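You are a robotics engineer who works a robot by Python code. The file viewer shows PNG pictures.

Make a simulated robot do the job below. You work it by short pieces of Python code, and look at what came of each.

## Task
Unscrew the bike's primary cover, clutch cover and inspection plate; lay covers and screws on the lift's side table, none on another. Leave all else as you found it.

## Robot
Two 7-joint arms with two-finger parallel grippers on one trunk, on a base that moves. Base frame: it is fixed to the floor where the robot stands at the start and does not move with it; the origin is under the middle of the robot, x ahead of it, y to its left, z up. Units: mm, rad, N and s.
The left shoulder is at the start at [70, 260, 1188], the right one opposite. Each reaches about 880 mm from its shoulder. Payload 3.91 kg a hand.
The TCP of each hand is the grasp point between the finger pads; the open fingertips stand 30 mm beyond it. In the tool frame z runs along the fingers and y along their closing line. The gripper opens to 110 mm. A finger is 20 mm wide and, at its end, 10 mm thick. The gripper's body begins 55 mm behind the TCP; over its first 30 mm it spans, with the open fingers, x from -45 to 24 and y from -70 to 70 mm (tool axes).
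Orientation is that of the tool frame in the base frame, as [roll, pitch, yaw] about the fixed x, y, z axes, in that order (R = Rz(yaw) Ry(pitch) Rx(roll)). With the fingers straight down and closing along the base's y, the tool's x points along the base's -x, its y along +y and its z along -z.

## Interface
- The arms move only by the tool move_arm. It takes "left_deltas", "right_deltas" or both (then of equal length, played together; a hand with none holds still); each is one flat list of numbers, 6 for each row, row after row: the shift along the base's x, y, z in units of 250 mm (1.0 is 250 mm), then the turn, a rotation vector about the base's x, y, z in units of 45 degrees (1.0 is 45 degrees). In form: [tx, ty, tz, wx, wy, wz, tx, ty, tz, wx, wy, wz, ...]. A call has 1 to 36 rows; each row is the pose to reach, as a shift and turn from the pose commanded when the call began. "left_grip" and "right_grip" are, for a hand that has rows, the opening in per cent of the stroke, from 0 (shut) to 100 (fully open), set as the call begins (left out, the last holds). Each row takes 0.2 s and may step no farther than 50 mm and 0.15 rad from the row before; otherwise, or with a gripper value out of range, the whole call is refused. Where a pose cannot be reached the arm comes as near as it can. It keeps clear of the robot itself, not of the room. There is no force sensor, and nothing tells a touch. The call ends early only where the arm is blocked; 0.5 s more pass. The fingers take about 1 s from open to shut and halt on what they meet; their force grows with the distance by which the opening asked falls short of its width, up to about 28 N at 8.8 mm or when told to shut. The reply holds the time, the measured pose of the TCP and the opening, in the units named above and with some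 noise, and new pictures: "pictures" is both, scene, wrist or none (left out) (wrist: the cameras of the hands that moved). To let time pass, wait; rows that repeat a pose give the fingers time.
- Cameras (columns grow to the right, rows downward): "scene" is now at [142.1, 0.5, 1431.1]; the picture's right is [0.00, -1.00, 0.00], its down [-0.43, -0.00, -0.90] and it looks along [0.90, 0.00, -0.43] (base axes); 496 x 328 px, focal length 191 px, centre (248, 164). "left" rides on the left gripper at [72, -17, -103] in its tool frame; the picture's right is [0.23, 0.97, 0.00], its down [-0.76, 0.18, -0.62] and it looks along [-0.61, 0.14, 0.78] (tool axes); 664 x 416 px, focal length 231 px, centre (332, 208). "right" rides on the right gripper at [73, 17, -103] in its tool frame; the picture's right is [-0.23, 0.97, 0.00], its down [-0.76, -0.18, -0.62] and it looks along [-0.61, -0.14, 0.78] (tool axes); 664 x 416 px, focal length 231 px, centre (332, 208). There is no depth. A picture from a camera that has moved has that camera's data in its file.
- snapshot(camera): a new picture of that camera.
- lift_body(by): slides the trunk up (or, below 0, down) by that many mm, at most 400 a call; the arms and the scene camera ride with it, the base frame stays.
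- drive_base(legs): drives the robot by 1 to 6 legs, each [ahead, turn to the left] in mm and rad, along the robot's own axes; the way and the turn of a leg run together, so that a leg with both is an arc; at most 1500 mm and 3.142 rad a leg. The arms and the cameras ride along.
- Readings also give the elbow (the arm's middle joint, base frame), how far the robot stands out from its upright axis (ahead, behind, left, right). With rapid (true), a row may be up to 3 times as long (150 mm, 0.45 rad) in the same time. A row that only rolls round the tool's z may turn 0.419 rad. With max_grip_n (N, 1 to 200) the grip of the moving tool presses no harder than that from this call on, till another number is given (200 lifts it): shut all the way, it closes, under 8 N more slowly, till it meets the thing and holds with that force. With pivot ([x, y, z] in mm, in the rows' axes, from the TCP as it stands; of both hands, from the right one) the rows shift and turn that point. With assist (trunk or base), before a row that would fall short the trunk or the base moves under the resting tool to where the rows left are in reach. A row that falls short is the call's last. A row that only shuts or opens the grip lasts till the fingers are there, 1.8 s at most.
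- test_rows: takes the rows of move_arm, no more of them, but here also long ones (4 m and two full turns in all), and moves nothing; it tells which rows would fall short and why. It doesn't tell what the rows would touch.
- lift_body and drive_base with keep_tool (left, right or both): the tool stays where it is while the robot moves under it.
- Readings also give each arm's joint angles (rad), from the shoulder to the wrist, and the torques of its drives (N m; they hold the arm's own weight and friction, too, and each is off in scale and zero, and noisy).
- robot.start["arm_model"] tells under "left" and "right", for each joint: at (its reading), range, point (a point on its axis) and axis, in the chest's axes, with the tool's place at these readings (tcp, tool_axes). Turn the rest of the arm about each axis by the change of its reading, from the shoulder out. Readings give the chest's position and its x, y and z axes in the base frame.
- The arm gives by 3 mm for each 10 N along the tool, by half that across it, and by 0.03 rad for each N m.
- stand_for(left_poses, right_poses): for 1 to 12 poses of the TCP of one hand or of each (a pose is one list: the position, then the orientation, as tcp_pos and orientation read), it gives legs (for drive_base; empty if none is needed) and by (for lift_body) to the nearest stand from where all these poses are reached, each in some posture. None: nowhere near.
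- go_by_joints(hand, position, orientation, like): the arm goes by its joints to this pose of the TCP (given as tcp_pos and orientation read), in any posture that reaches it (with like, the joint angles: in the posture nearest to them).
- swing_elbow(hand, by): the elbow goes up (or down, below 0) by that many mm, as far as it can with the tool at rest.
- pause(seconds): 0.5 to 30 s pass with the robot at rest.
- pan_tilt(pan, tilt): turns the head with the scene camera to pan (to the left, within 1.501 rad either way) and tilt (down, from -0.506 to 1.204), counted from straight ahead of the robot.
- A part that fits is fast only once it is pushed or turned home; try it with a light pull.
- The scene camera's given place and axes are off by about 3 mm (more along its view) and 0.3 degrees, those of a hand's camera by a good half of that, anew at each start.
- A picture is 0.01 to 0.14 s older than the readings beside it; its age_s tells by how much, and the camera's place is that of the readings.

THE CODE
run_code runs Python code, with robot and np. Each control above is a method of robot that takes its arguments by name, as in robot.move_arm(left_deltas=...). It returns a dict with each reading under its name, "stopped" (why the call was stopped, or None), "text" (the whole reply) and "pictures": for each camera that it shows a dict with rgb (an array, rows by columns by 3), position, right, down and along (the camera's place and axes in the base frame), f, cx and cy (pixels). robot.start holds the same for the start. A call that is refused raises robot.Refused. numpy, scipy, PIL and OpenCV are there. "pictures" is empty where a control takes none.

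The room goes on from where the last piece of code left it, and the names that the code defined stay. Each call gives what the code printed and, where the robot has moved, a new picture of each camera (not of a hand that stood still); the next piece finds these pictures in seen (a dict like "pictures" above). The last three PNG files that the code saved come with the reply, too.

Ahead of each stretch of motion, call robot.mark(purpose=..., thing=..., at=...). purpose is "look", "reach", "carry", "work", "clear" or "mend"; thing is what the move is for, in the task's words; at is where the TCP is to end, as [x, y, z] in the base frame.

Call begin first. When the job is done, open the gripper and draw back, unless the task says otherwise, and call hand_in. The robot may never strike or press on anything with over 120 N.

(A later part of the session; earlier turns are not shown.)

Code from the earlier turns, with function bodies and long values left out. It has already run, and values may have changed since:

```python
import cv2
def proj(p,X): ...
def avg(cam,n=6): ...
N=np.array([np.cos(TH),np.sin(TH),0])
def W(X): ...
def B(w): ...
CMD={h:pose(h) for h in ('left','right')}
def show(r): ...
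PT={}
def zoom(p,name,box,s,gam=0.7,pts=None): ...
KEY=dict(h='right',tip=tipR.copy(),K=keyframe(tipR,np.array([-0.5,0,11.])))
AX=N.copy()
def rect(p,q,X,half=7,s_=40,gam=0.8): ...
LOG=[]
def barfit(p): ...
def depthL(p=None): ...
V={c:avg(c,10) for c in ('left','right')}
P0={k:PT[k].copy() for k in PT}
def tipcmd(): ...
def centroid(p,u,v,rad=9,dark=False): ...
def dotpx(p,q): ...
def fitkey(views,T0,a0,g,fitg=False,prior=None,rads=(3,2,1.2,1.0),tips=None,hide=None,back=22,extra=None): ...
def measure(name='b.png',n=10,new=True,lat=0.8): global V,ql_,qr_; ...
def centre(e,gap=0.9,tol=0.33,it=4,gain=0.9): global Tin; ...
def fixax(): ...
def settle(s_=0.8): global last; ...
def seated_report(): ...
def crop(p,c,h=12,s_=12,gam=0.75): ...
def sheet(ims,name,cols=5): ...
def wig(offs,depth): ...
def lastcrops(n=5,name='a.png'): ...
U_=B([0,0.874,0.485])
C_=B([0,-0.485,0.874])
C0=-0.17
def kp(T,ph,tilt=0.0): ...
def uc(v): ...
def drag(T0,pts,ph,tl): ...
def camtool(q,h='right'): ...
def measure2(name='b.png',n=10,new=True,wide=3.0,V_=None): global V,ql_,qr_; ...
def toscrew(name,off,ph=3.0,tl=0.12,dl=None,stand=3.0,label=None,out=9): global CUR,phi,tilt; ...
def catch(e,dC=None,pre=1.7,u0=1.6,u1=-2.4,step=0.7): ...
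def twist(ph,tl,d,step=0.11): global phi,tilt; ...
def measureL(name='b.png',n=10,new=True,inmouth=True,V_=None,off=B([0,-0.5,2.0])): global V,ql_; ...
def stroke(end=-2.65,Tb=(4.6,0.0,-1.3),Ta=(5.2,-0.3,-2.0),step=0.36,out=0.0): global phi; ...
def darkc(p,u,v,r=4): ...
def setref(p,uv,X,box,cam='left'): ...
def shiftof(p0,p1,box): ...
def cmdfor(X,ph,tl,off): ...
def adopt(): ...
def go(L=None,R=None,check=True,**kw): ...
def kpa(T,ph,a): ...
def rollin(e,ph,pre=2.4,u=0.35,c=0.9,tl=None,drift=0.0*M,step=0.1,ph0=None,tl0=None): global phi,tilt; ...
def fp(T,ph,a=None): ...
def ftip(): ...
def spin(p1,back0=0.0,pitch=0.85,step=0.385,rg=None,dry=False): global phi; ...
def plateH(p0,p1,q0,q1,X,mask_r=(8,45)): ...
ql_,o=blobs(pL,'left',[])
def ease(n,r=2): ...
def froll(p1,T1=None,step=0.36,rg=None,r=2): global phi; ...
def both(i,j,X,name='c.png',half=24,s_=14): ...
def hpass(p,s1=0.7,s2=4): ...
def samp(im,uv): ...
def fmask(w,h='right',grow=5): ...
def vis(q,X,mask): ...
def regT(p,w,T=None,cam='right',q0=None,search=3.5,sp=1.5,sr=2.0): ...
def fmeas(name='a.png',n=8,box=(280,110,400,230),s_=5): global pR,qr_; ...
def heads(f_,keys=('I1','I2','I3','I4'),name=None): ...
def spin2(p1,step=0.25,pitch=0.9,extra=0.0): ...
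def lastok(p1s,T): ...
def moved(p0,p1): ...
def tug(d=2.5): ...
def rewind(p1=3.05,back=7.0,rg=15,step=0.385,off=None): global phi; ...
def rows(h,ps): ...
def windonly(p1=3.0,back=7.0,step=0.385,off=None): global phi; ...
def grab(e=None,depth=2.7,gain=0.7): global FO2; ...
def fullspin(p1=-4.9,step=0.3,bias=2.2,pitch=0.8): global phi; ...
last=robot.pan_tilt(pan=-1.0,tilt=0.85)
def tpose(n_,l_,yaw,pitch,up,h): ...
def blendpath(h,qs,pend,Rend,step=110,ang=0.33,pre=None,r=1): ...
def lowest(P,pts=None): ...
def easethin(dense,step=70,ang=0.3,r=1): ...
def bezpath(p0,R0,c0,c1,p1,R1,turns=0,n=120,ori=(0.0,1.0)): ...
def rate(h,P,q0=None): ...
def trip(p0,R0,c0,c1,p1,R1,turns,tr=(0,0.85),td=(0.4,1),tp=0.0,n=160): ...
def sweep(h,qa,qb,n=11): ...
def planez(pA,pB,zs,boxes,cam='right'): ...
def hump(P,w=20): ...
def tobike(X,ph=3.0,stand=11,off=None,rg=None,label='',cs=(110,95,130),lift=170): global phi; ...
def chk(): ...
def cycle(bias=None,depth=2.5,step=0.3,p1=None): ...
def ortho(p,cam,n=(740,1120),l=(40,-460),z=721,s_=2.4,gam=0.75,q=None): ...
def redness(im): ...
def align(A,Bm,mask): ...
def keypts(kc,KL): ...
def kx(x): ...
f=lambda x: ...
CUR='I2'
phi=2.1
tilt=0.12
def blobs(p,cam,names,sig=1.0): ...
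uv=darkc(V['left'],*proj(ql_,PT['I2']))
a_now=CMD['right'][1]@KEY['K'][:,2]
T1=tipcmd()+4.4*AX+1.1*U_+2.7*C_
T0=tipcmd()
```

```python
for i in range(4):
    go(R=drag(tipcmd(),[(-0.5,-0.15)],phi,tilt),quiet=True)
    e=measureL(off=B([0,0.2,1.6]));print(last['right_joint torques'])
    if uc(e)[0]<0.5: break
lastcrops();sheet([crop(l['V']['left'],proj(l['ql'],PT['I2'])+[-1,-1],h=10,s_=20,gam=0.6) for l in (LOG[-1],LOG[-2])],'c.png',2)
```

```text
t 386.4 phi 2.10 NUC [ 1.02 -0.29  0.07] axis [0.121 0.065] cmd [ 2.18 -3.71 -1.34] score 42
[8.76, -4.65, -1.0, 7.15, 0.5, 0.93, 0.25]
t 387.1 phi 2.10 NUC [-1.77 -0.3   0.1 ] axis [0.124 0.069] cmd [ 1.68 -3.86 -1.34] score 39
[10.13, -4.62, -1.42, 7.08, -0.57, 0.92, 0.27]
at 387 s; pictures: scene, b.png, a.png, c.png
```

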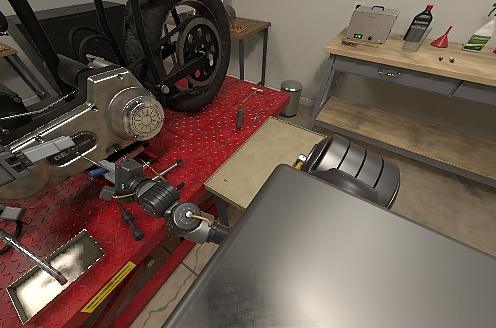

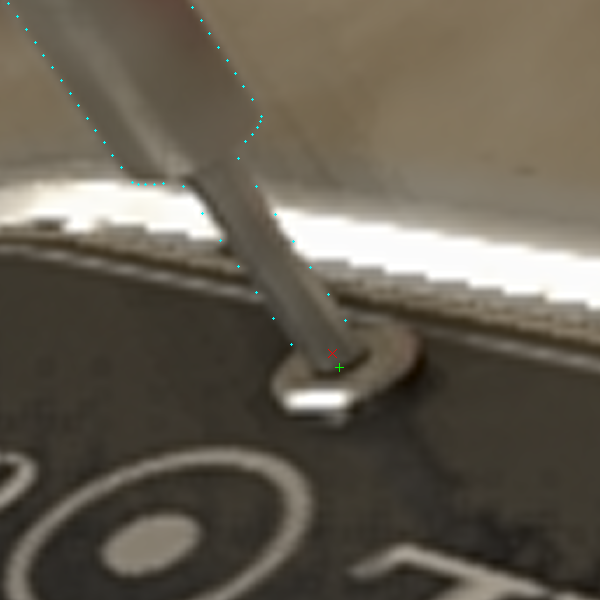

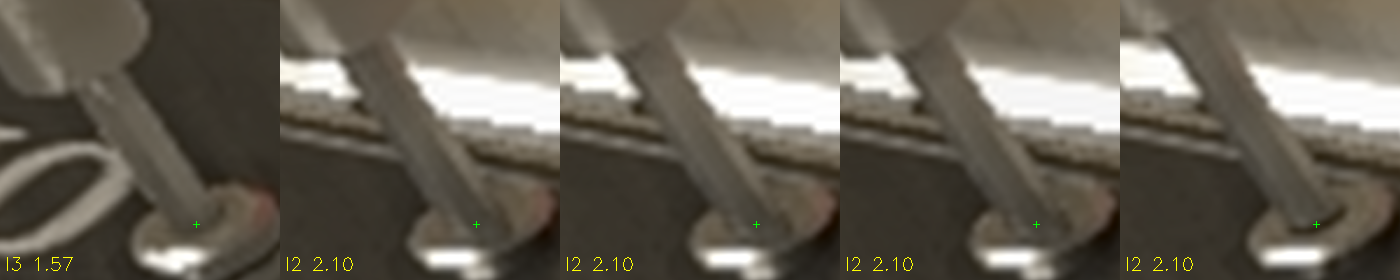

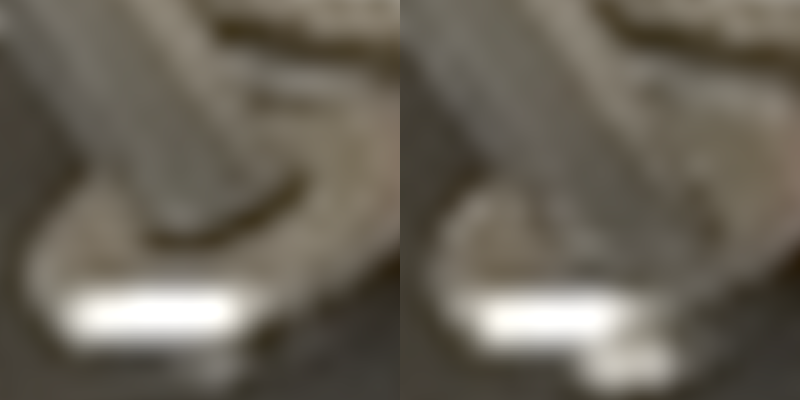

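```python
T0=tipcmd()-0.05*C_
go(R=drag(T0,[(-0.3,1.6),(0,2.6),(1.2,2.7),(2.2,2.7),(2.2,2.1),(2.2,1.5),(2.2,0.9),(2.2,0.3),(2.4,-0.2)],phi,tilt),quiet=True)
e=measureL(off=B([0,0.2,1.6]));lastcrops();print(last['right_joint torques'])
```

```text
t 389.1 phi 2.10 NUC [ 1.16 -0.28  0.06] axis [0.123 0.07 ] cmd [ 4.08 -4.06 -1.39] score 39
[10.28, -3.87, -0.5, 6.8, 0.19, 0.85, 0.27]
at 389 s; pictures: scene, b.png, a.png
```

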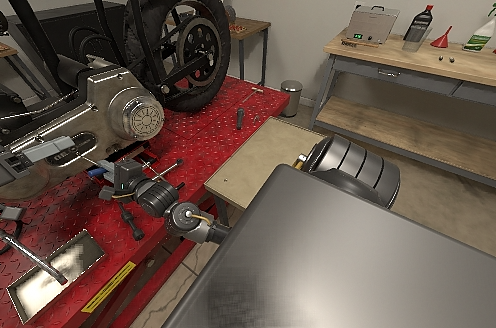

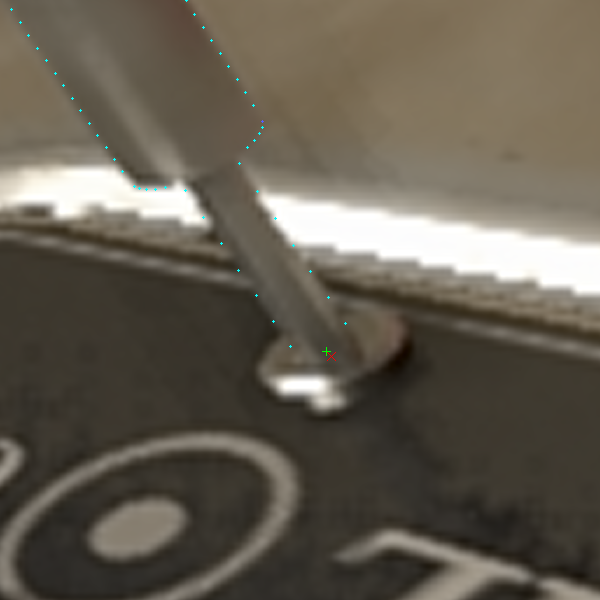

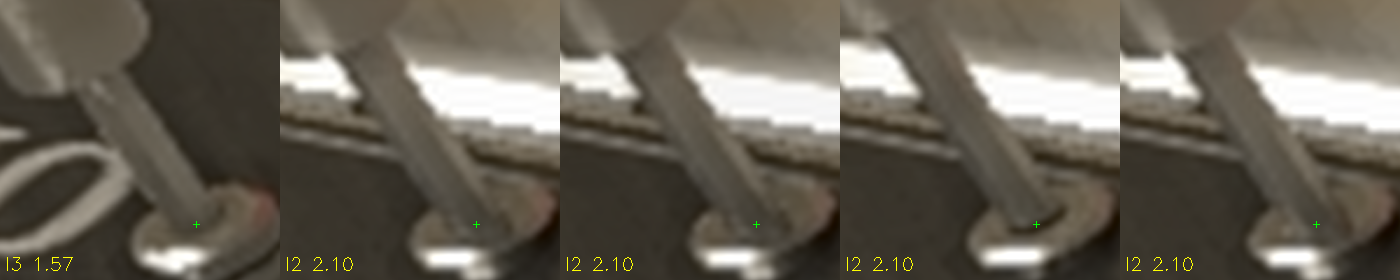

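```python
import inspect
robot.mark(purpose='work',thing='inspection plate screw',at=CMD['right'][0].tolist())
print(uc(tipcmd()-PT['I2']))
twist(phi,0.0,1.6*U_+1.5*N)
twist(phi-0.35,0.0,1.2*N+0.4*U_,step=0.12)
settle(0.5)
e=measureL('b.png');print(last['right_joint torques'])
show(last)
```

```text
[ 4.08 -4.06 -1.39]
t 392.3 phi 1.75 NUC [ 1.95 -0.29  0.23] axis [-0.     0.005] cmd [ 6.78 -2.06 -1.39] score 38
[11.49, -6.06, -0.83, 5.17, -1.19, 0.81, 0.26]
t=392.3 stopped=None
 left W=[ 837.5 -103.9 1122.4] err=[0.7 1.1 1.3] rot=[-0.    -0.001 -0.   ] grip=38.5 q=[ 1.36  0.31 -1.25  1.4  -0.49  0.47  1.64]
 right W=[ 848.1 -140.1  993.1] err=[-4.5  0.1  1. ] rot=[-0.012 -0.004 -0.008] grip=16.4 q=[ 0.24 -0.08 -0.52  1.98  0.65 -0.58  1.4 ]
at 392 s; pictures: scene, right, b.png
```

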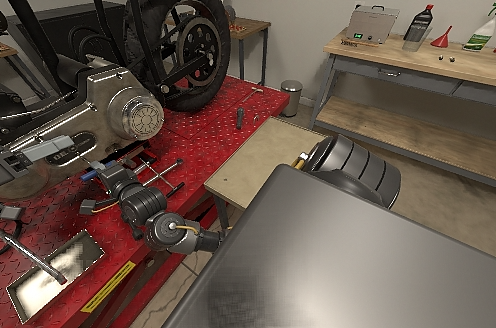

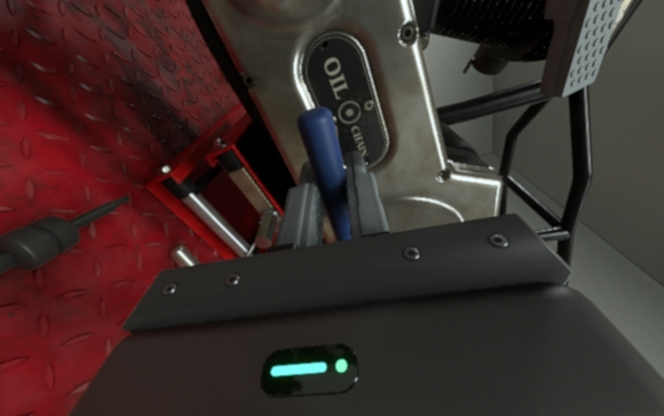

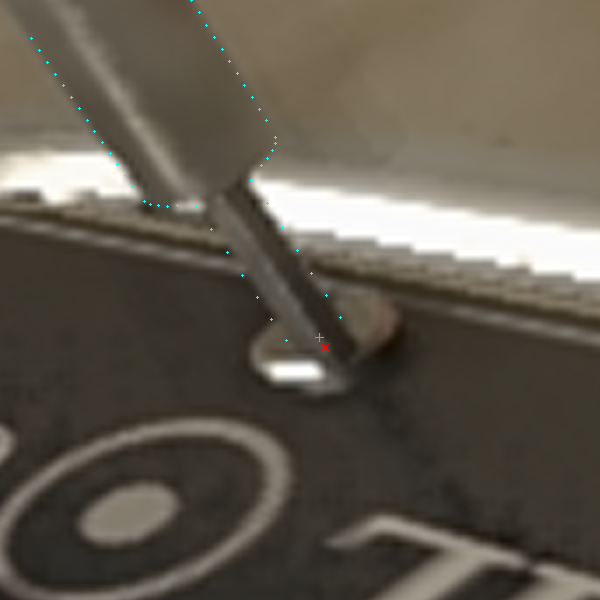

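```python
def stroke2(end,Ta=(6.0,-0.5,-2.0),Tb=(5.0,0.0,-1.3),step=0.34):
    global phi
    T0=tipcmd();Ta=PT[CUR]+B(Ta);Tb=PT[CUR]+B(Tb);p0=phi;P=[]
    n=int(np.ceil((p0-end)/step))+2
    for t in ease(n,2):
        ph=p0+(end-p0)*t
        T=T0+(Ta-T0)*(p0-ph)/(p0-0.4) if ph>0.4 else Ta+(Tb-Ta)*(0.4-ph)/(0.4-end)
        P.append(kp(T,ph))
    go(R=P,rapid=True,quiet=True);phi=end;settle(0.5)
for end in (-4.2,-3.9,-3.5,-3.0):
    try:
        stroke2(end);break
    except RuntimeError as ex:
        if 'stopped' in str(ex): raise
e=measureL('b.png');print(last['right_joint torques'])
show(last)
```

```text
right hand would fall short: row 16, 17, 18, 19, 20 (row 16: joint 5, 7 at its end (1 is at the shoulder); short by 3.0 mm and 0.244 rad; another posture of the arm reaches the last pose; with assist the robot looks for a place from which the rows are in reach)
right hand would fall short: row 16, 17, 18, 19 (row 16: joint 5, 7 at its end (1 is at the shoulder); short by 3.0 mm and 0.279 rad; another posture of the arm reaches the last pose; with assist the robot looks for a place from which the rows are in reach)
right hand would fall short: row 16, 17, 18 (row 16: joint 5, 7 at its end (1 is at the shoulder); short by 3.0 mm and 0.209 rad; another posture of the arm reaches the last pose; with assist the robot looks for a place from which the rows are in reach)
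right hand would fall short: row 16 (row 16: joint 5, 7 at its end (1 is at the shoulder); short by 2.0 mm and 0.052 rad; another posture of the arm reaches the last pose; with assist the robot looks for a place from which the rows are in reach)
t 392.3 phi 1.75 NUC [ 2.   -0.29  0.18] axis [0.001 0.004] cmd [ 6.78 -2.06 -1.39] score 38
[11.49, -6.06, -0.83, 5.17, -1.19, 0.81, 0.26]
t=392.3 stopped=None
 left W=[ 837.5 -103.9 1122.4] err=[0.7 1.1 1.3] rot=[-0.    -0.001 -0.   ] grip=38.5 q=[ 1.36  0.31 -1.25  1.4  -0.49  0.47  1.64]
 right W=[ 848.1 -140.1  993.1] err=[-4.5  0.1  1. ] rot=[-0.012 -0.004 -0.008] grip=16.4 q=[ 0.24 -0.08 -0.52  1.98  0.65 -0.58  1.4 ]
at 392 s; pictures: scene, b.png
```

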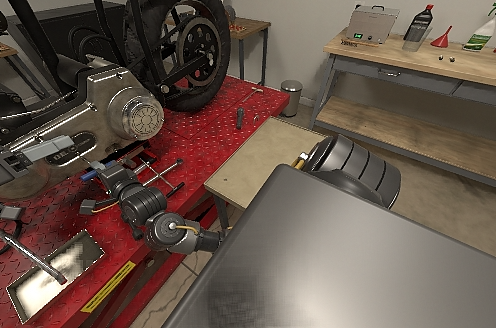

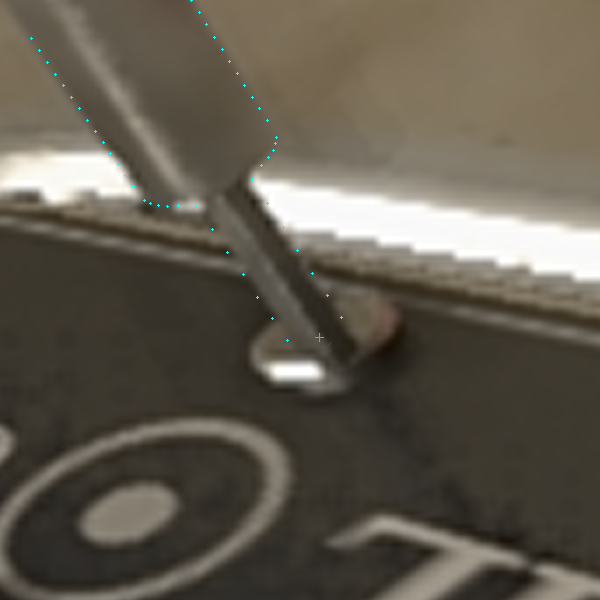

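```python
stroke2(-2.85)
e=measureL('b.png');print(last['right_joint torques'])
show(last)
```

```text
t 396.4 phi -2.85 NUC [-4.25 -0.34  1.6 ] axis [0.005 0.007] cmd [ 5.   -0.63 -0.97] score 31
[12.47, -2.96, 2.96, 5.0, -0.38, 0.97, 0.28]
t=396.4 stopped=None
 left W=[ 839.  -104.  1121.2] err=[2.2 0.9 0.1] rot=[ 0.     0.002 -0.001] grip=38.5 q=[ 1.36  0.31 -1.25  1.4  -0.49  0.47  1.64]
 right W=[ 852.  -139.6  993.7] err=[1.3 2.  0.4] rot=[-0.012  0.005 -0.   ] grip=16.4 q=[ 0.59  0.25 -1.14  1.95  1.25 -0.74 -3.  ]
at 396 s; pictures: scene, right, b.png
```

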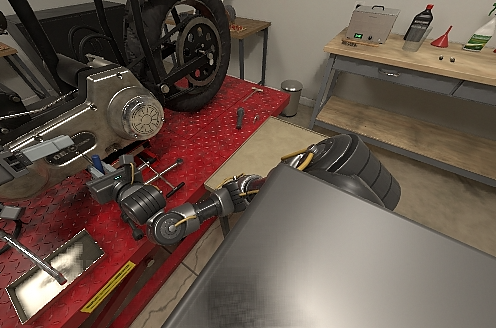

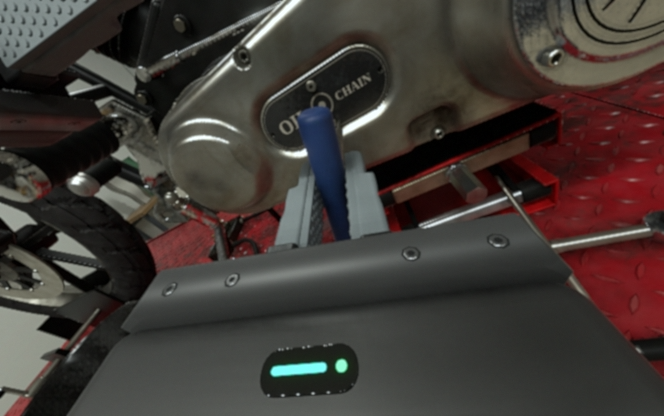

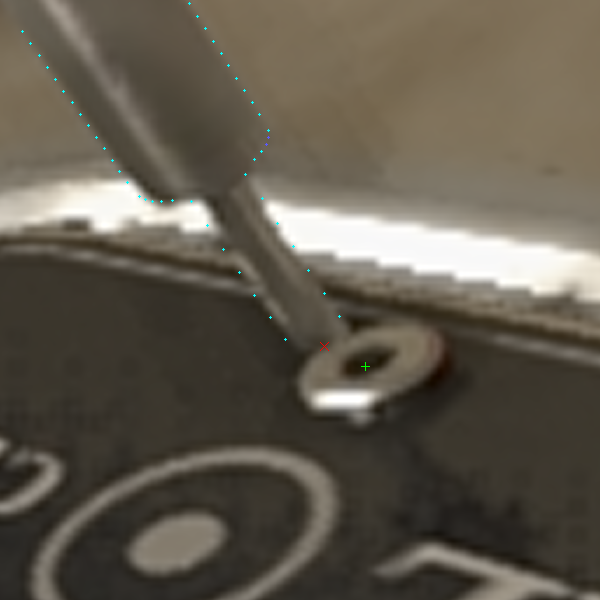

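```python
V={c:avg(c,12) for c in ('left','right')}
e=measure2('b.png',new=False,wide=7.5)
print('left head',heads(dict(p=V['left'],q=ql_,w=38),('I2','I4')))
zoom(V['right'],'a.png',(270,60,400,250),5)
c=proj(ql_,PT['I2']);
ims=[crop(V['left'],c,14,14)]
for L_ in LOG[::-1]:
    if L_['cur']=='I2' and len(ims)<8:
        ims.append(crop(L_['V']['left'],proj(L_['ql'],PT['I2']),14,14));print(L_['t'],L_['phi'])
sheet(ims,'c.png',4)
```

```text
t 396.4 phi -2.85 tip [ 2.72 -9.24 -3.45] NUC [ 2.72 -9.74  1.64] axis [-0.063 -0.03 ] in tool [ -2.8   6.8 127.9] hand-cmd [ 0.9 -1.2  0.6] score 48
left head {'I2': (0.28, 0.04), 'I4': (1.24, 0.01)}
396.4 -2.85
392.3 1.75
392.3 1.75
389.1 2.1
387.1 2.1
386.4 2.1
386.1 2.1
Traceback (most recent call last):
  File "code222", line 8, in <module>
    if L_['cur']=='I2' and len(ims)<8:
       ~~^^^^^^^
KeyError: 'cur'
at 396 s; pictures: b.png, a.png
```

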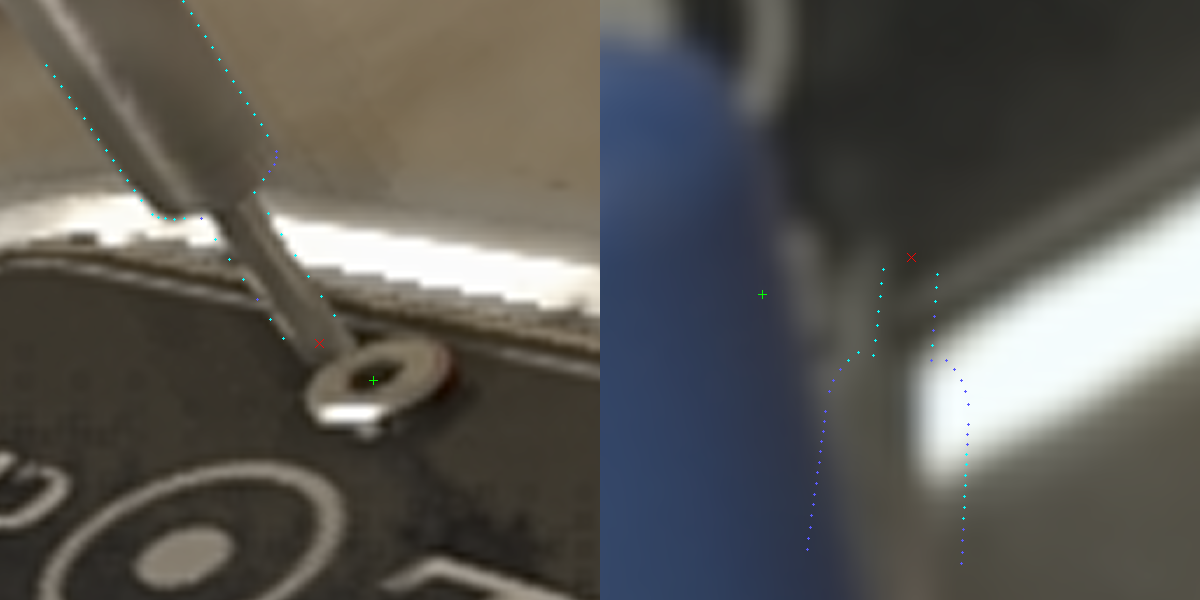

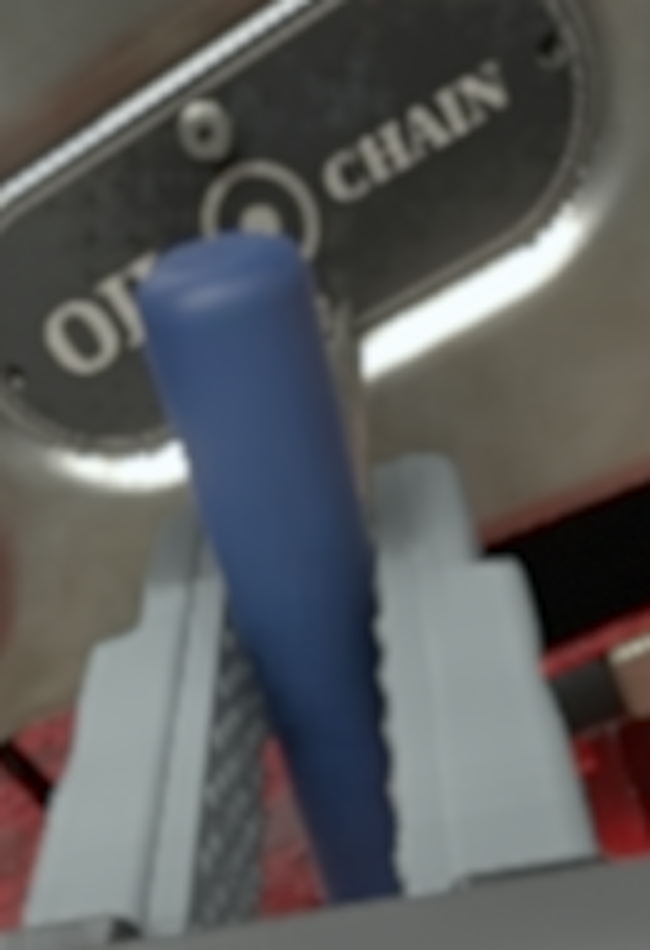

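```python
ims=[rect(V['left'],ql_,PT['I2'],half=8,s_=24)]
for L_ in LOG[::-1][:14]:
    if 'left' in L_['V'] and L_.get('ql') is not None:
        try: h_=heads(dict(p=L_['V']['left'],q=L_['ql'],w=38),('I2','I4'))
        except Exception as ex: h_=ex
        print(L_['t'],L_.get('phi'),L_.get('cur'),h_, W(L_['ql']['position']).round(0))
        if len(ims)<12: ims.append(rect(L_['V']['left'],L_['ql'],PT['I2'],half=8,s_=24))
sheet(ims,'c.png',4)
```

```text
396.4 -2.85 I2 {'I2': (0.28, 0.04), 'I4': (1.23, 0.01)} [ 797.    5. 1076.]
392.3 1.75 I2 {'I2': (-1.82, 2.17), 'I4': (1.4, -0.31)} [ 797.    5. 1076.]
392.3 1.75 I2 {'I2': (-1.78, 2.16), 'I4': (1.4, -0.32)} [ 797.    5. 1076.]
389.1 2.1 I2 {'I2': (-0.14, 0.95), 'I4': (1.22, 0.04)} [ 797.    5. 1076.]
387.1 2.1 I2 {'I2': (-0.64, 1.21), 'I4': (1.27, 0.19)} [ 797.    5. 1076.]
386.4 2.1 I2 {'I2': (-0.45, 2.09), 'I4': (1.17, 0.04)} [ 797.    5. 1076.]
386.1 2.1 I2 {'I2': (-0.37, 1.82), 'I4': (1.17, 0.03)} [ 797.    5. 1076.]
384.8 2.1 I2 {'I2': (-1.11, 2.24), 'I4': (1.15, -0.08)} [ 797.    5. 1076.]
382.2 2.1 I2 {'I2': (-1.08, 3.24), 'I4': (1.23, 0.16)} [ 797.    5. 1076.]
380.6 2.1 I2 {'I2': (0.55, -0.18), 'I4': (1.3, 0.23)} [ 797.    6. 1075.]
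210.4 -2.65 I1 {} [ 796.  -53. 1094.]
206.4 1.4999999999999998 I1 {} [ 796.  -53. 1094.]
204.3 2.05 I1 {} [ 796.  -53. 1094.]
201.6 2.05 I1 {} [ 796.  -53. 1094.]
at 396 s; pictures: c.png
```

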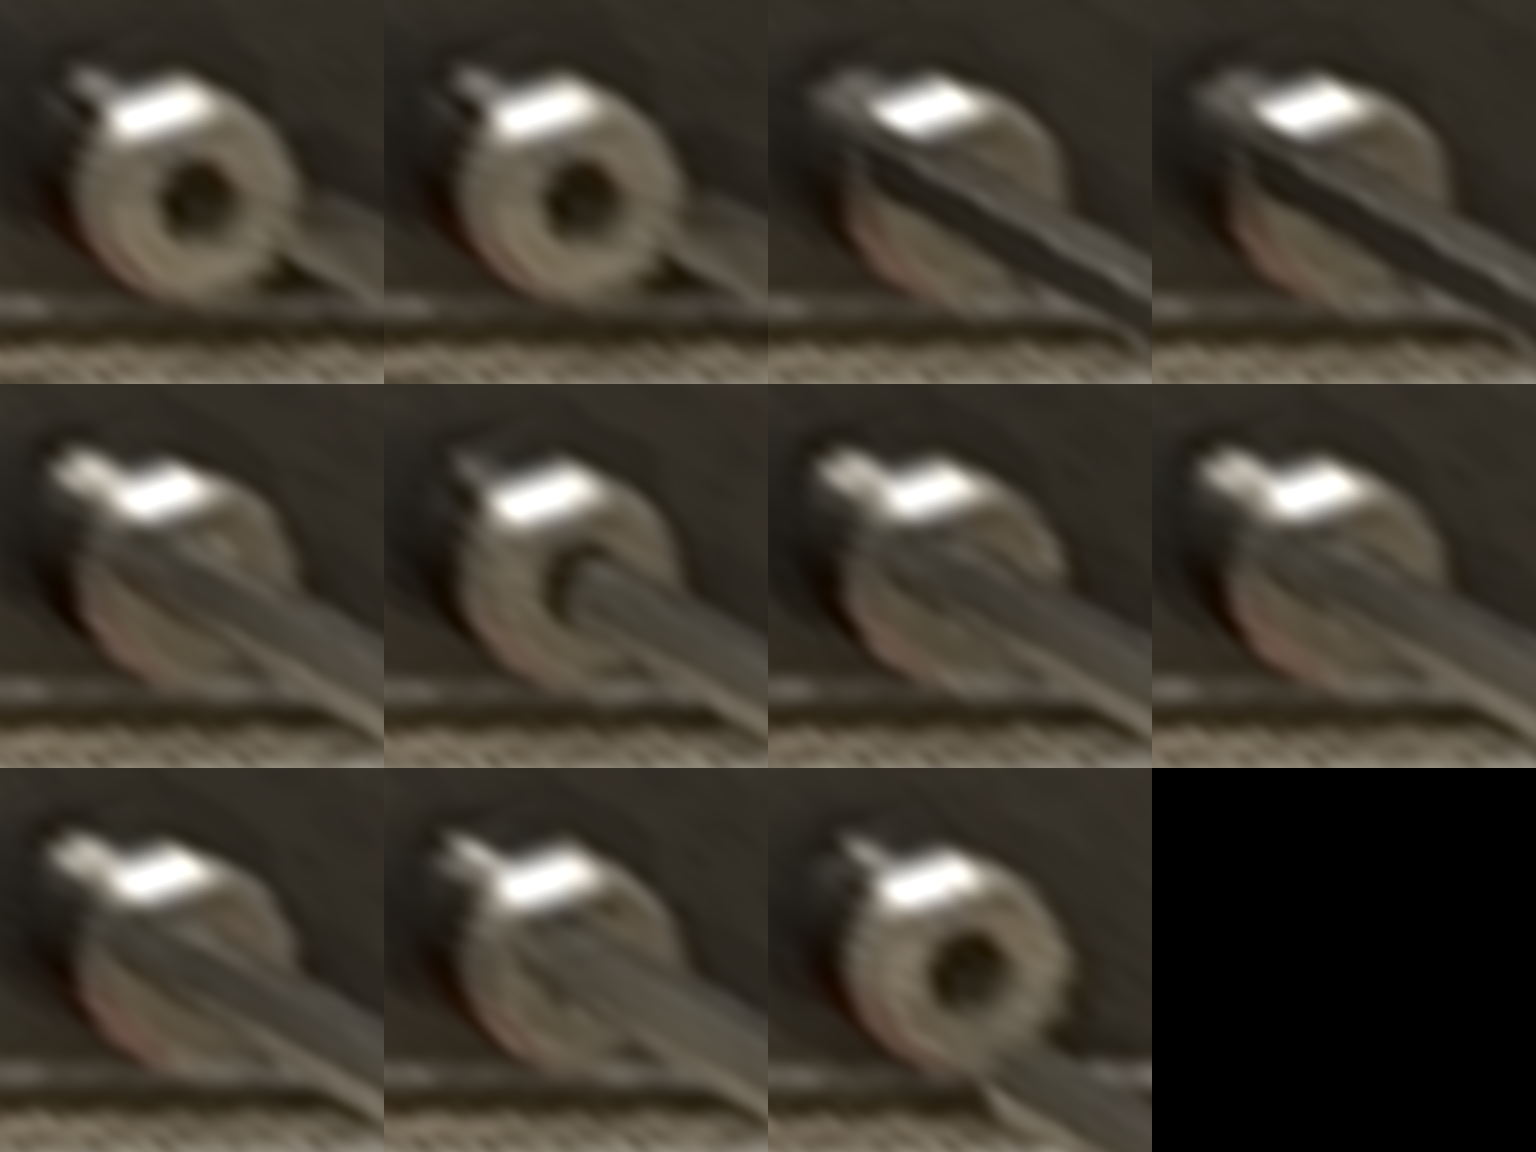

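```python
ims=[]
for i,L_ in enumerate(LOG):
    if 'left' in L_['V'] and L_.get('ql') is not None:
        T=L_['T'];k=min(('I1','I2','I3','I4'),key=lambda k:np.linalg.norm(P0[k]-T)) if 'I1' in P0 else None
        r_=L_['r'];cp=L_['cmd'][0]
        print(i,L_['t'],round(L_['phi'],2),k,'fit',uc(T-P0[k]),'tq5',r_['right_joint torques'][4:],'errN %.1f'%((np.array(r_['right_tcp_pos'])-cp)@N),'cam',W(L_['ql']['position']-P0[k]).round(0))
        im=rect(L_['V']['left'],L_['ql'],P0[k],half=9,s_=12).copy();cv2.putText(im,str(i),(5,20),0,0.7,(0,255,0),2);ims.append(im)
print(len(ims))
sheet(ims[-49:],'c.png',7)
```

```text
0 48.5 2.62 I3 fit [ 0.94 -1.46 -1.08] tq5 [-1.21, 1.02, 0.27] errN 0.3 cam [-179.  146.   81.]
1 50.5 2.62 I3 fit [ 0.9  -0.84 -0.71] tq5 [-1.36, 1.07, 0.26] errN -0.8 cam [-179.  146.   81.]
2 51.5 2.62 I3 fit [ 1.35 -1.02 -0.76] tq5 [-1.34, 1.07, 0.26] errN -0.8 cam [-180.  147.   82.]
3 52.5 2.62 I3 fit [ 1.35 -0.93 -0.74] tq5 [-1.33, 1.09, 0.27] errN -0.8 cam [-180.  147.   82.]
4 55.4 2.62 I3 fit [-1.15 -0.2   1.03] tq5 [-1.24, 0.9, 0.26] errN 2.1 cam [-180.  147.   82.]
5 55.4 2.62 I3 fit [ 0.1  -0.12  0.98] tq5 [-1.24, 0.9, 0.26] errN 2.1 cam [-180.  147.   82.]
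6 56.6 2.62 I3 fit [0.07 1.39 0.36] tq5 [-1.64, 0.78, 0.29] errN 0.6 cam [-180.  147.   82.]
7 57.6 2.62 I3 fit [ 0.73 -0.34  0.4 ] tq5 [-1.38, 1.05, 0.24] errN -1.7 cam [-181.  146.   82.]
8 59.1 2.32 I3 fit [ 1.22 -1.17  0.86] tq5 [-0.96, 1.18, 0.23] errN -1.2 cam [-181.  146.   81.]
9 61.8 3.0 I3 fit [ 2.41  0.12 -0.08] tq5 [-0.88, 0.88, 0.25] errN 0.1 cam [-179.  146.   81.]
10 65.2 1.43 I3 fit [ 3.29 -1.49  0.05] tq5 [-1.36, 0.8, 0.3] errN -0.1 cam [-180.  146.   82.]
11 71.2 -2.6 I3 fit [ 0.11  0.26 -0.02] tq5 [0.08, 1.17, 0.22] errN -2.3 cam [-180.  146.   82.]
12 75.9 2.64 I3 fit [-0.07 -0.84  2.21] tq5 [-1.11, 1.1, 0.23] errN -0.6 cam [-180.  146.   82.]
13 77.8 2.64 I3 fit [-0.58 -0.58  0.75] tq5 [-1.17, 0.9, 0.26] errN 1.2 cam [-179.  146.   81.]
14 80.5 2.46 I3 fit [0.18 0.14 0.17] tq5 [-1.04, 1.11, 0.26] errN -1.2 cam [-180.  146.   82.]
15 82.0 2.01 I3 fit [1.09 1.64 0.  ] tq5 [-1.44, 1.16, 0.32] errN 0.5 cam [-180.  146.   82.]
16 83.3 1.57 I3 fit [0.63 0.05 0.04] tq5 [-1.94, 1.1, 0.29] errN 0.7 cam [-180.  146.   82.]
17 88.8 1.57 I3 fit [ 0.38 -0.26  0.13] tq5 [-1.28, 0.87, 0.29] errN 1.9 cam [-179.  146.   81.]
18 92.3 -2.6 I3 fit [-0.87  0.28 -0.1 ] tq5 [-0.63, 1.11, 0.28] errN 0.4 cam [-180.  147.   82.]
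21 98.2 2.64 I3 fit [-2.83 -1.08  1.18] tq5 [-1.31, 0.82, 0.25] errN 0.4 cam [-179.  146.   81.]
22 99.9 2.64 I3 fit [ 0.22 -0.53  0.13] tq5 [-1.69, 1.02, 0.28] errN -0.8 cam [-181.  146.   82.]
33 117.0 2.95 I2 fit [-5.16  0.82  1.18] tq5 [-1.06, 0.92, 0.24] errN 2.5 cam [-179.  146.   82.]
34 117.0 2.95 I2 fit [-5.22  0.49  0.55] tq5 [-1.06, 0.92, 0.24] errN 2.5 cam [-179.  146.   82.]
35 117.9 2.95 I2 fit [-2.48 -0.31  1.46] tq5 [-1.23, 0.98, 0.29] errN 1.5 cam [-179.  146.   82.]
36 118.6 2.95 I2 fit [ 1.67  1.57 -0.62] tq5 [-1.0, 0.96, 0.23] errN 2.9 cam [-179.  146.   82.]
37 119.3 2.95 I2 fit [ 0.13 -2.16  0.75] tq5 [-1.07, 0.96, 0.25] errN 2.0 cam [-179.  146.   82.]
38 120.2 2.95 I2 fit [-0.19  0.69  0.74] tq5 [-1.14, 0.96, 0.26] errN 3.6 cam [-179.  146.   82.]
39 120.8 2.95 I2 fit [0.86 0.76 0.03] tq5 [-1.26, 0.98, 0.29] errN 2.8 cam [-179.  146.   82.]
40 120.8 2.95 I2 fit [-4.81  1.08 -0.44] tq5 [-1.26, 0.98, 0.29] errN 2.8 cam [-179.  146.   82.]
41 121.5 2.95 I2 fit [-2.8   0.34 -0.4 ] tq5 [-1.15, 0.9, 0.25] errN 2.2 cam [-179.  147.   82.]
42 122.2 2.95 I2 fit [-3.53 -0.92 -0.22] tq5 [-1.01, 0.85, 0.23] errN 2.2 cam [-179.  146.   82.]
43 122.7 2.95 I2 fit [-3.29 -0.5   0.17] tq5 [-1.15, 0.91, 0.28] errN 2.4 cam [-179.  146.   82.]
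44 123.2 2.95 I2 fit [-3.37 -0.29  0.09] tq5 [-1.12, 0.91, 0.26] errN 2.4 cam [-179.  146.   82.]
45 124.2 2.95 I2 fit [-1.02 -0.15  0.05] tq5 [-1.12, 0.93, 0.27] errN 2.4 cam [-179.  146.   82.]
46 125.2 2.95 I2 fit [-1.2  -0.49  0.13] tq5 [-1.08, 0.92, 0.27] errN 2.4 cam [-179.  146.   82.]
47 128.7 2.6 I2 fit [0.87 0.03 0.41] tq5 [-1.04, 0.88, 0.26] errN -1.4 cam [-180.  147.   82.]
48 131.9 2.05 I2 fit [-0.1  -1.26  1.5 ] tq5 [-1.24, 1.02, 0.27] errN -1.2 cam [-181.  147.   82.]
49 131.9 2.05 I2 fit [ 0.18 -1.05  1.59] tq5 [-1.24, 1.02, 0.27] errN -1.2 cam [-181.  147.   82.]
50 134.1 3.1 I2 fit [-2.47 -1.38  1.56] tq5 [-1.01, 0.91, 0.25] errN 2.7 cam [-179.  146.   81.]
51 135.5 3.1 I2 fit [-1.71  0.55  0.87] tq5 [-1.07, 0.92, 0.26] errN 3.1 cam [-179.  146.   82.]
52 138.9 2.0 I2 fit [-0.78  0.68  0.43] tq5 [-1.56, 0.78, 0.3] errN 0.3 cam [-180.  147.   82.]
53 140.8 1.55 I2 fit [0.96 0.58 0.43] tq5 [-1.35, 1.06, 0.24] errN -2.0 cam [-181.  146.   82.]
54 142.6 1.55 I2 fit [1.94 0.82 0.26] tq5 [-1.21, 0.83, 0.28] errN -0.3 cam [-181.  146.   82.]
55 145.5 0.45 I2 fit [ 0.19  0.86 -0.48] tq5 [-1.38, 0.72, 0.29] errN -1.8 cam [-181.  146.   82.]
56 148.7 3.0 I2 fit [-2.93 -2.8   0.06] tq5 [-0.19, 0.99, 0.26] errN 0.9 cam [-180.  147.   82.]
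57 151.6 3.0 I2 fit [1.31 0.16 0.05] tq5 [0.59, 0.78, 0.26] errN 2.8 cam [-180.  146.   82.]
58 154.7 1.9 I2 fit [ 5.8  -0.42  0.16] tq5 [-1.9, 0.99, 0.26] errN -1.4 cam [-181.  146.   82.]
59 158.3 -2.65 I2 fit [ 2.31 -2.8   0.26] tq5 [-0.45, 0.88, 0.23] errN -0.6 cam [-180.  146.   82.]
60 163.3 3.0 I4 fit [-2.17  0.43  0.2 ] tq5 [-0.24, 0.98, 0.24] errN 3.0 cam [-180.  145.   82.]
61 166.4 3.0 I4 fit [ 1.03 -2.18  0.32] tq5 [0.22, 0.78, 0.29] errN 1.9 cam [-180.  145.   82.]
62 168.3 2.45 I4 fit [0.   0.   0.17] tq5 [-1.15, 0.77, 0.23] errN 1.9 cam [-181.  145.   83.]
63 170.5 1.9 I4 fit [-1.06 -0.28  0.59] tq5 [-1.9, 0.72, 0.27] errN 0.4 cam [-182.  146.   83.]
64 172.0 2.04 I4 fit [-0.61 -0.28  0.58] tq5 [-1.51, 0.88, 0.26] errN -0.7 cam [-182.  146.   83.]
65 175.8 -2.65 I4 fit [-1.16 -0.28  0.38] tq5 [-0.41, 0.99, 0.24] errN -1.9 cam [-182.  146.   84.]
66 182.5 3.0 I1 fit [-3.91  0.91  0.32] tq5 [0.06, 0.99, 0.27] errN 0.7 cam [-179.  147.   84.]
67 185.1 3.0 I1 fit [ 1.4  -0.29  0.68] tq5 [0.66, 0.79, 0.26] errN -0.9 cam [-180.  147.   81.]
68 187.1 3.0 I1 fit [-0.66 -0.29 -0.43] tq5 [0.4, 0.51, 0.26] errN 2.8 cam [-180.  147.   81.]
69 188.4 2.45 I1 fit [ 0.28 -0.29 -1.78] tq5 [-0.62, 0.84, 0.26] errN 0.6 cam [-180.  147.   81.]
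70 190.8 1.9 I1 fit [ 2.52 -0.3  -0.76] tq5 [-1.31, 0.76, 0.28] errN -1.5 cam [-180.  147.   81.]
71 193.6 3.05 I1 fit [-3.62  0.27  1.04] tq5 [0.03, 0.99, 0.25] errN 0.1 cam [-180.  147.   81.]
72 194.4 2.25 I1 fit [-4.01 -0.3   1.08] tq5 [-0.02, 0.98, 0.26] errN -5.0 cam [-180.  147.   81.]
73 198.2 2.1 I1 fit [ 0.01 -0.29 -0.41] tq5 [-0.75, 0.87, 0.27] errN -1.8 cam [-180.  147.   81.]
74 199.9 1.75 I1 fit [-0.02 -0.28 -0.85] tq5 [-0.91, 0.98, 0.3] errN -2.5 cam [-180.  147.   81.]
75 199.9 1.75 I1 fit [ 1.19  2.43 -0.79] tq5 [-0.91, 0.98, 0.3] errN -2.5 cam [-180.  147.   81.]
76 201.6 2.05 I1 fit [-1.04 -0.85 -0.71] tq5 [-0.53, 0.96, 0.26] errN 0.7 cam [-180.  147.   81.]
77 204.3 2.05 I1 fit [-0.43 -0.29 -0.26] tq5 [-0.28, 0.92, 0.29] errN -0.5 cam [-180.  147.   81.]
78 206.4 1.5 I1 fit [ 1.23 -0.29 -0.01] tq5 [-0.6, 0.75, 0.28] errN 0.1 cam [-180.  147.   81.]
79 210.4 -2.65 I1 fit [ 0.63 -0.28  0.19] tq5 [-0.31, 1.09, 0.26] errN -1.3 cam [-180.  147.   81.]
80 380.6 2.1 I2 fit [-6.26  0.06 -2.71] tq5 [-0.51, 0.97, 0.26] errN -0.8 cam [-180.  146.   82.]
81 382.2 2.1 I2 fit [-1.36  0.83  0.21] tq5 [-0.51, 0.97, 0.28] errN -0.9 cam [-180.  146.   82.]
82 384.8 2.1 I2 fit [ 0.97 -0.29  0.16] tq5 [0.37, 0.76, 0.28] errN -1.9 cam [-180.  146.   82.]
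83 386.1 2.1 I2 fit [ 0.96 -0.29  0.06] tq5 [0.37, 0.88, 0.26] errN 1.2 cam [-180.  146.   82.]
84 386.4 2.1 I2 fit [ 0.92 -0.29  0.07] tq5 [0.5, 0.93, 0.25] errN 1.6 cam [-180.  146.   82.]
85 387.1 2.1 I2 fit [-1.87 -0.3   0.1 ] tq5 [-0.57, 0.92, 0.27] errN -0.5 cam [-180.  146.   82.]
86 389.1 2.1 I2 fit [ 1.06 -0.28  0.06] tq5 [0.19, 0.85, 0.27] errN -0.2 cam [-180.  146.   82.]
87 392.3 1.75 I2 fit [ 1.85 -0.29  0.23] tq5 [-1.19, 0.81, 0.26] errN -4.5 cam [-180.  146.   82.]
88 392.3 1.75 I2 fit [ 1.9  -0.29  0.18] tq5 [-1.19, 0.81, 0.26] errN -4.5 cam [-180.  146.   82.]
89 396.4 -2.85 I2 fit [-4.35 -0.34  1.6 ] tq5 [-0.38, 0.97, 0.28] errN 1.3 cam [-180.  146.   82.]
78
at 396 s; pictures: c.png
```

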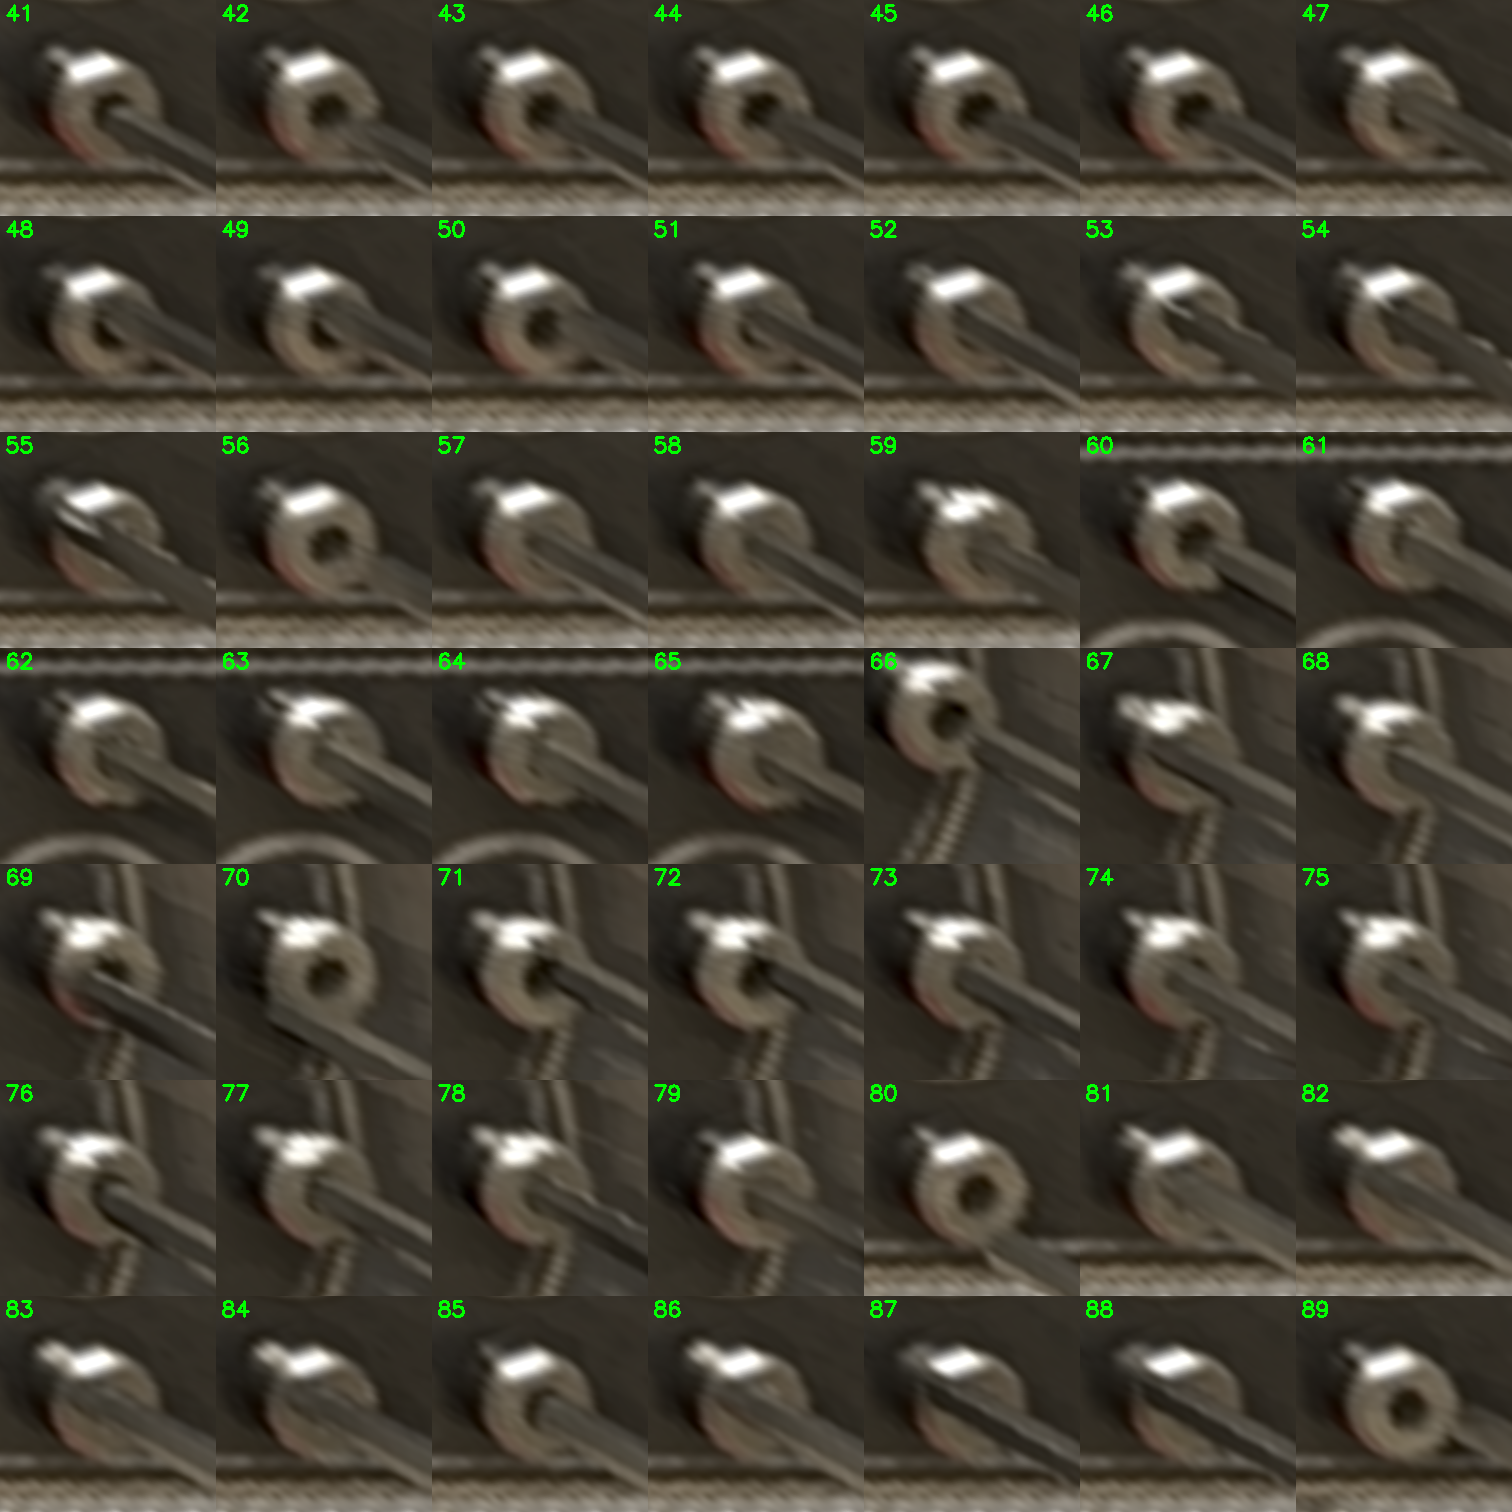

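```python
robot.mark(purpose='mend',thing='inspection plate screw',at=CMD['right'][0].tolist())
pc,Rc=CMD['right']
adopt();print(KEY)
Tn=PT['I2']-4.0*AX+0.5*U_
off=B([0.5,-0.5,1.3])
Tc=cmdfor(Tn,2.1,0.12,off)
P=[(pc-4*AX,Rc),(pc-9*AX,Rc)]
Ta=pc-9*AX+Rc@KEY['tip'];n=14
for t in ease(n,1):
    P.append(kp(Ta+(Tc-3*AX-Ta)*t-AX*4*np.sin(np.pi*t),phi+(2.1-phi)*t,0.12*t))
P+=[kp(Tc,2.1,0.12)]*2
go(R=P,rapid=True,quiet=True);phi=2.1;tilt=0.12;settle(0.6)
e=measure2('b.png',n=12)
def lrect(name='c.png',k=6):
    ims=[]
    for i in range(max(0,len(LOG)-k),len(LOG)):
        L_=LOG[i];im=rect(L_['V']['left'],L_['ql'],PT[CUR],half=9,s_=22).copy();cv2.putText(im,str(i),(5,20),0,0.7,(0,255,0),2)
        c=9*22;cv2.drawMarker(im,(c,c),(0,255,0),cv2.MARKER_CROSS,7,1)
        ims.append(im)
    sheet(ims,name,3)
lrect(k=3)
```

```text
{'h': 'right', 'tip': array([ -2.772,   6.778, 131.   ]), 'K': array([[ 1.   ,  0.   , -0.01 ],
       [ 0.001,  0.998,  0.062],
       [ 0.01 , -0.062,  0.998]]), 'tc': array([  8.578, -89.004, 225.557]), 'ctr': array([-1.5, -0.8,  9. ]), 'trusthand': True, 'L': 119.6, 'now': array([ -2.772,   6.778, 127.879])}
t 400.9 phi 2.10 tip [-4.34  0.75 -0.3 ] NUC [-4.34  0.5  -0.45] axis [0.09  0.041] in tool [ -4.3   4.8 127.7] hand-cmd [0.3 0.2 3.3] score 46
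at 401 s; pictures: scene, right, b.png, c.png
```

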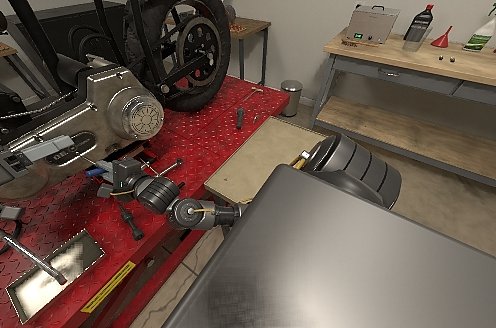

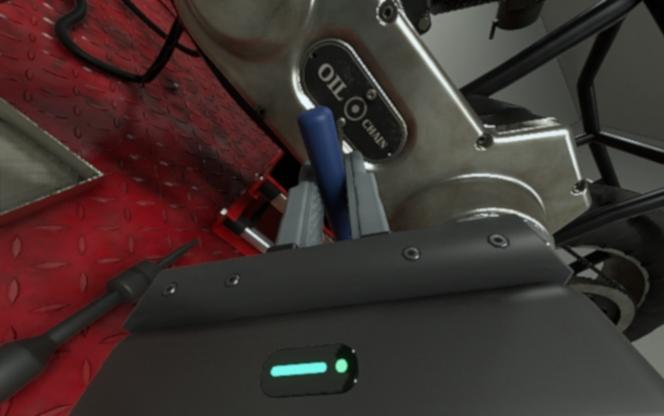

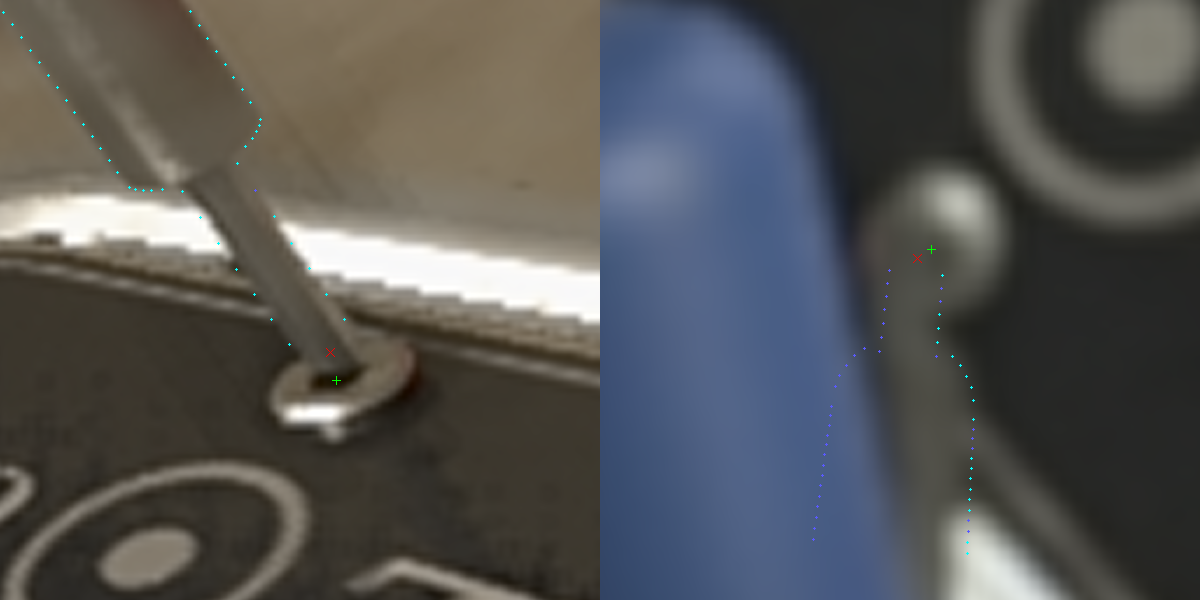

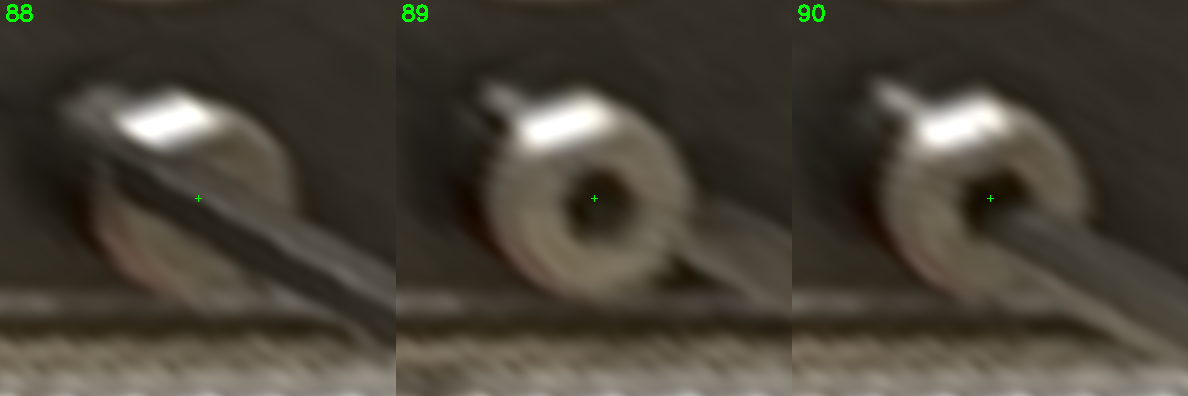

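```python
robot.mark(purpose='work',thing='inspection plate screw',at=CMD['right'][0].tolist())
T0=tipcmd()+0.45*C_
go(R=drag(T0,[(1.5,0.1),(2.8,0.1),(3.5,0.1)],phi,tilt),quiet=True);settle(0.5)
e=measure2('b.png',n=12);print(last['right_joint torques']);lrect(k=3)
```

```text
t 402.2 phi 2.10 tip [-0.07 -1.09 -0.68] NUC [-0.07 -1.29  0.11] axis [0.087 0.038] in tool [ -5.9   4.8 128.4] hand-cmd [ 0.1 -0.2  3.2] score 50
[10.43, -2.04, 1.05, 6.52, 0.06, 0.98, 0.27]
at 402 s; pictures: scene, right, b.png, c.png
```

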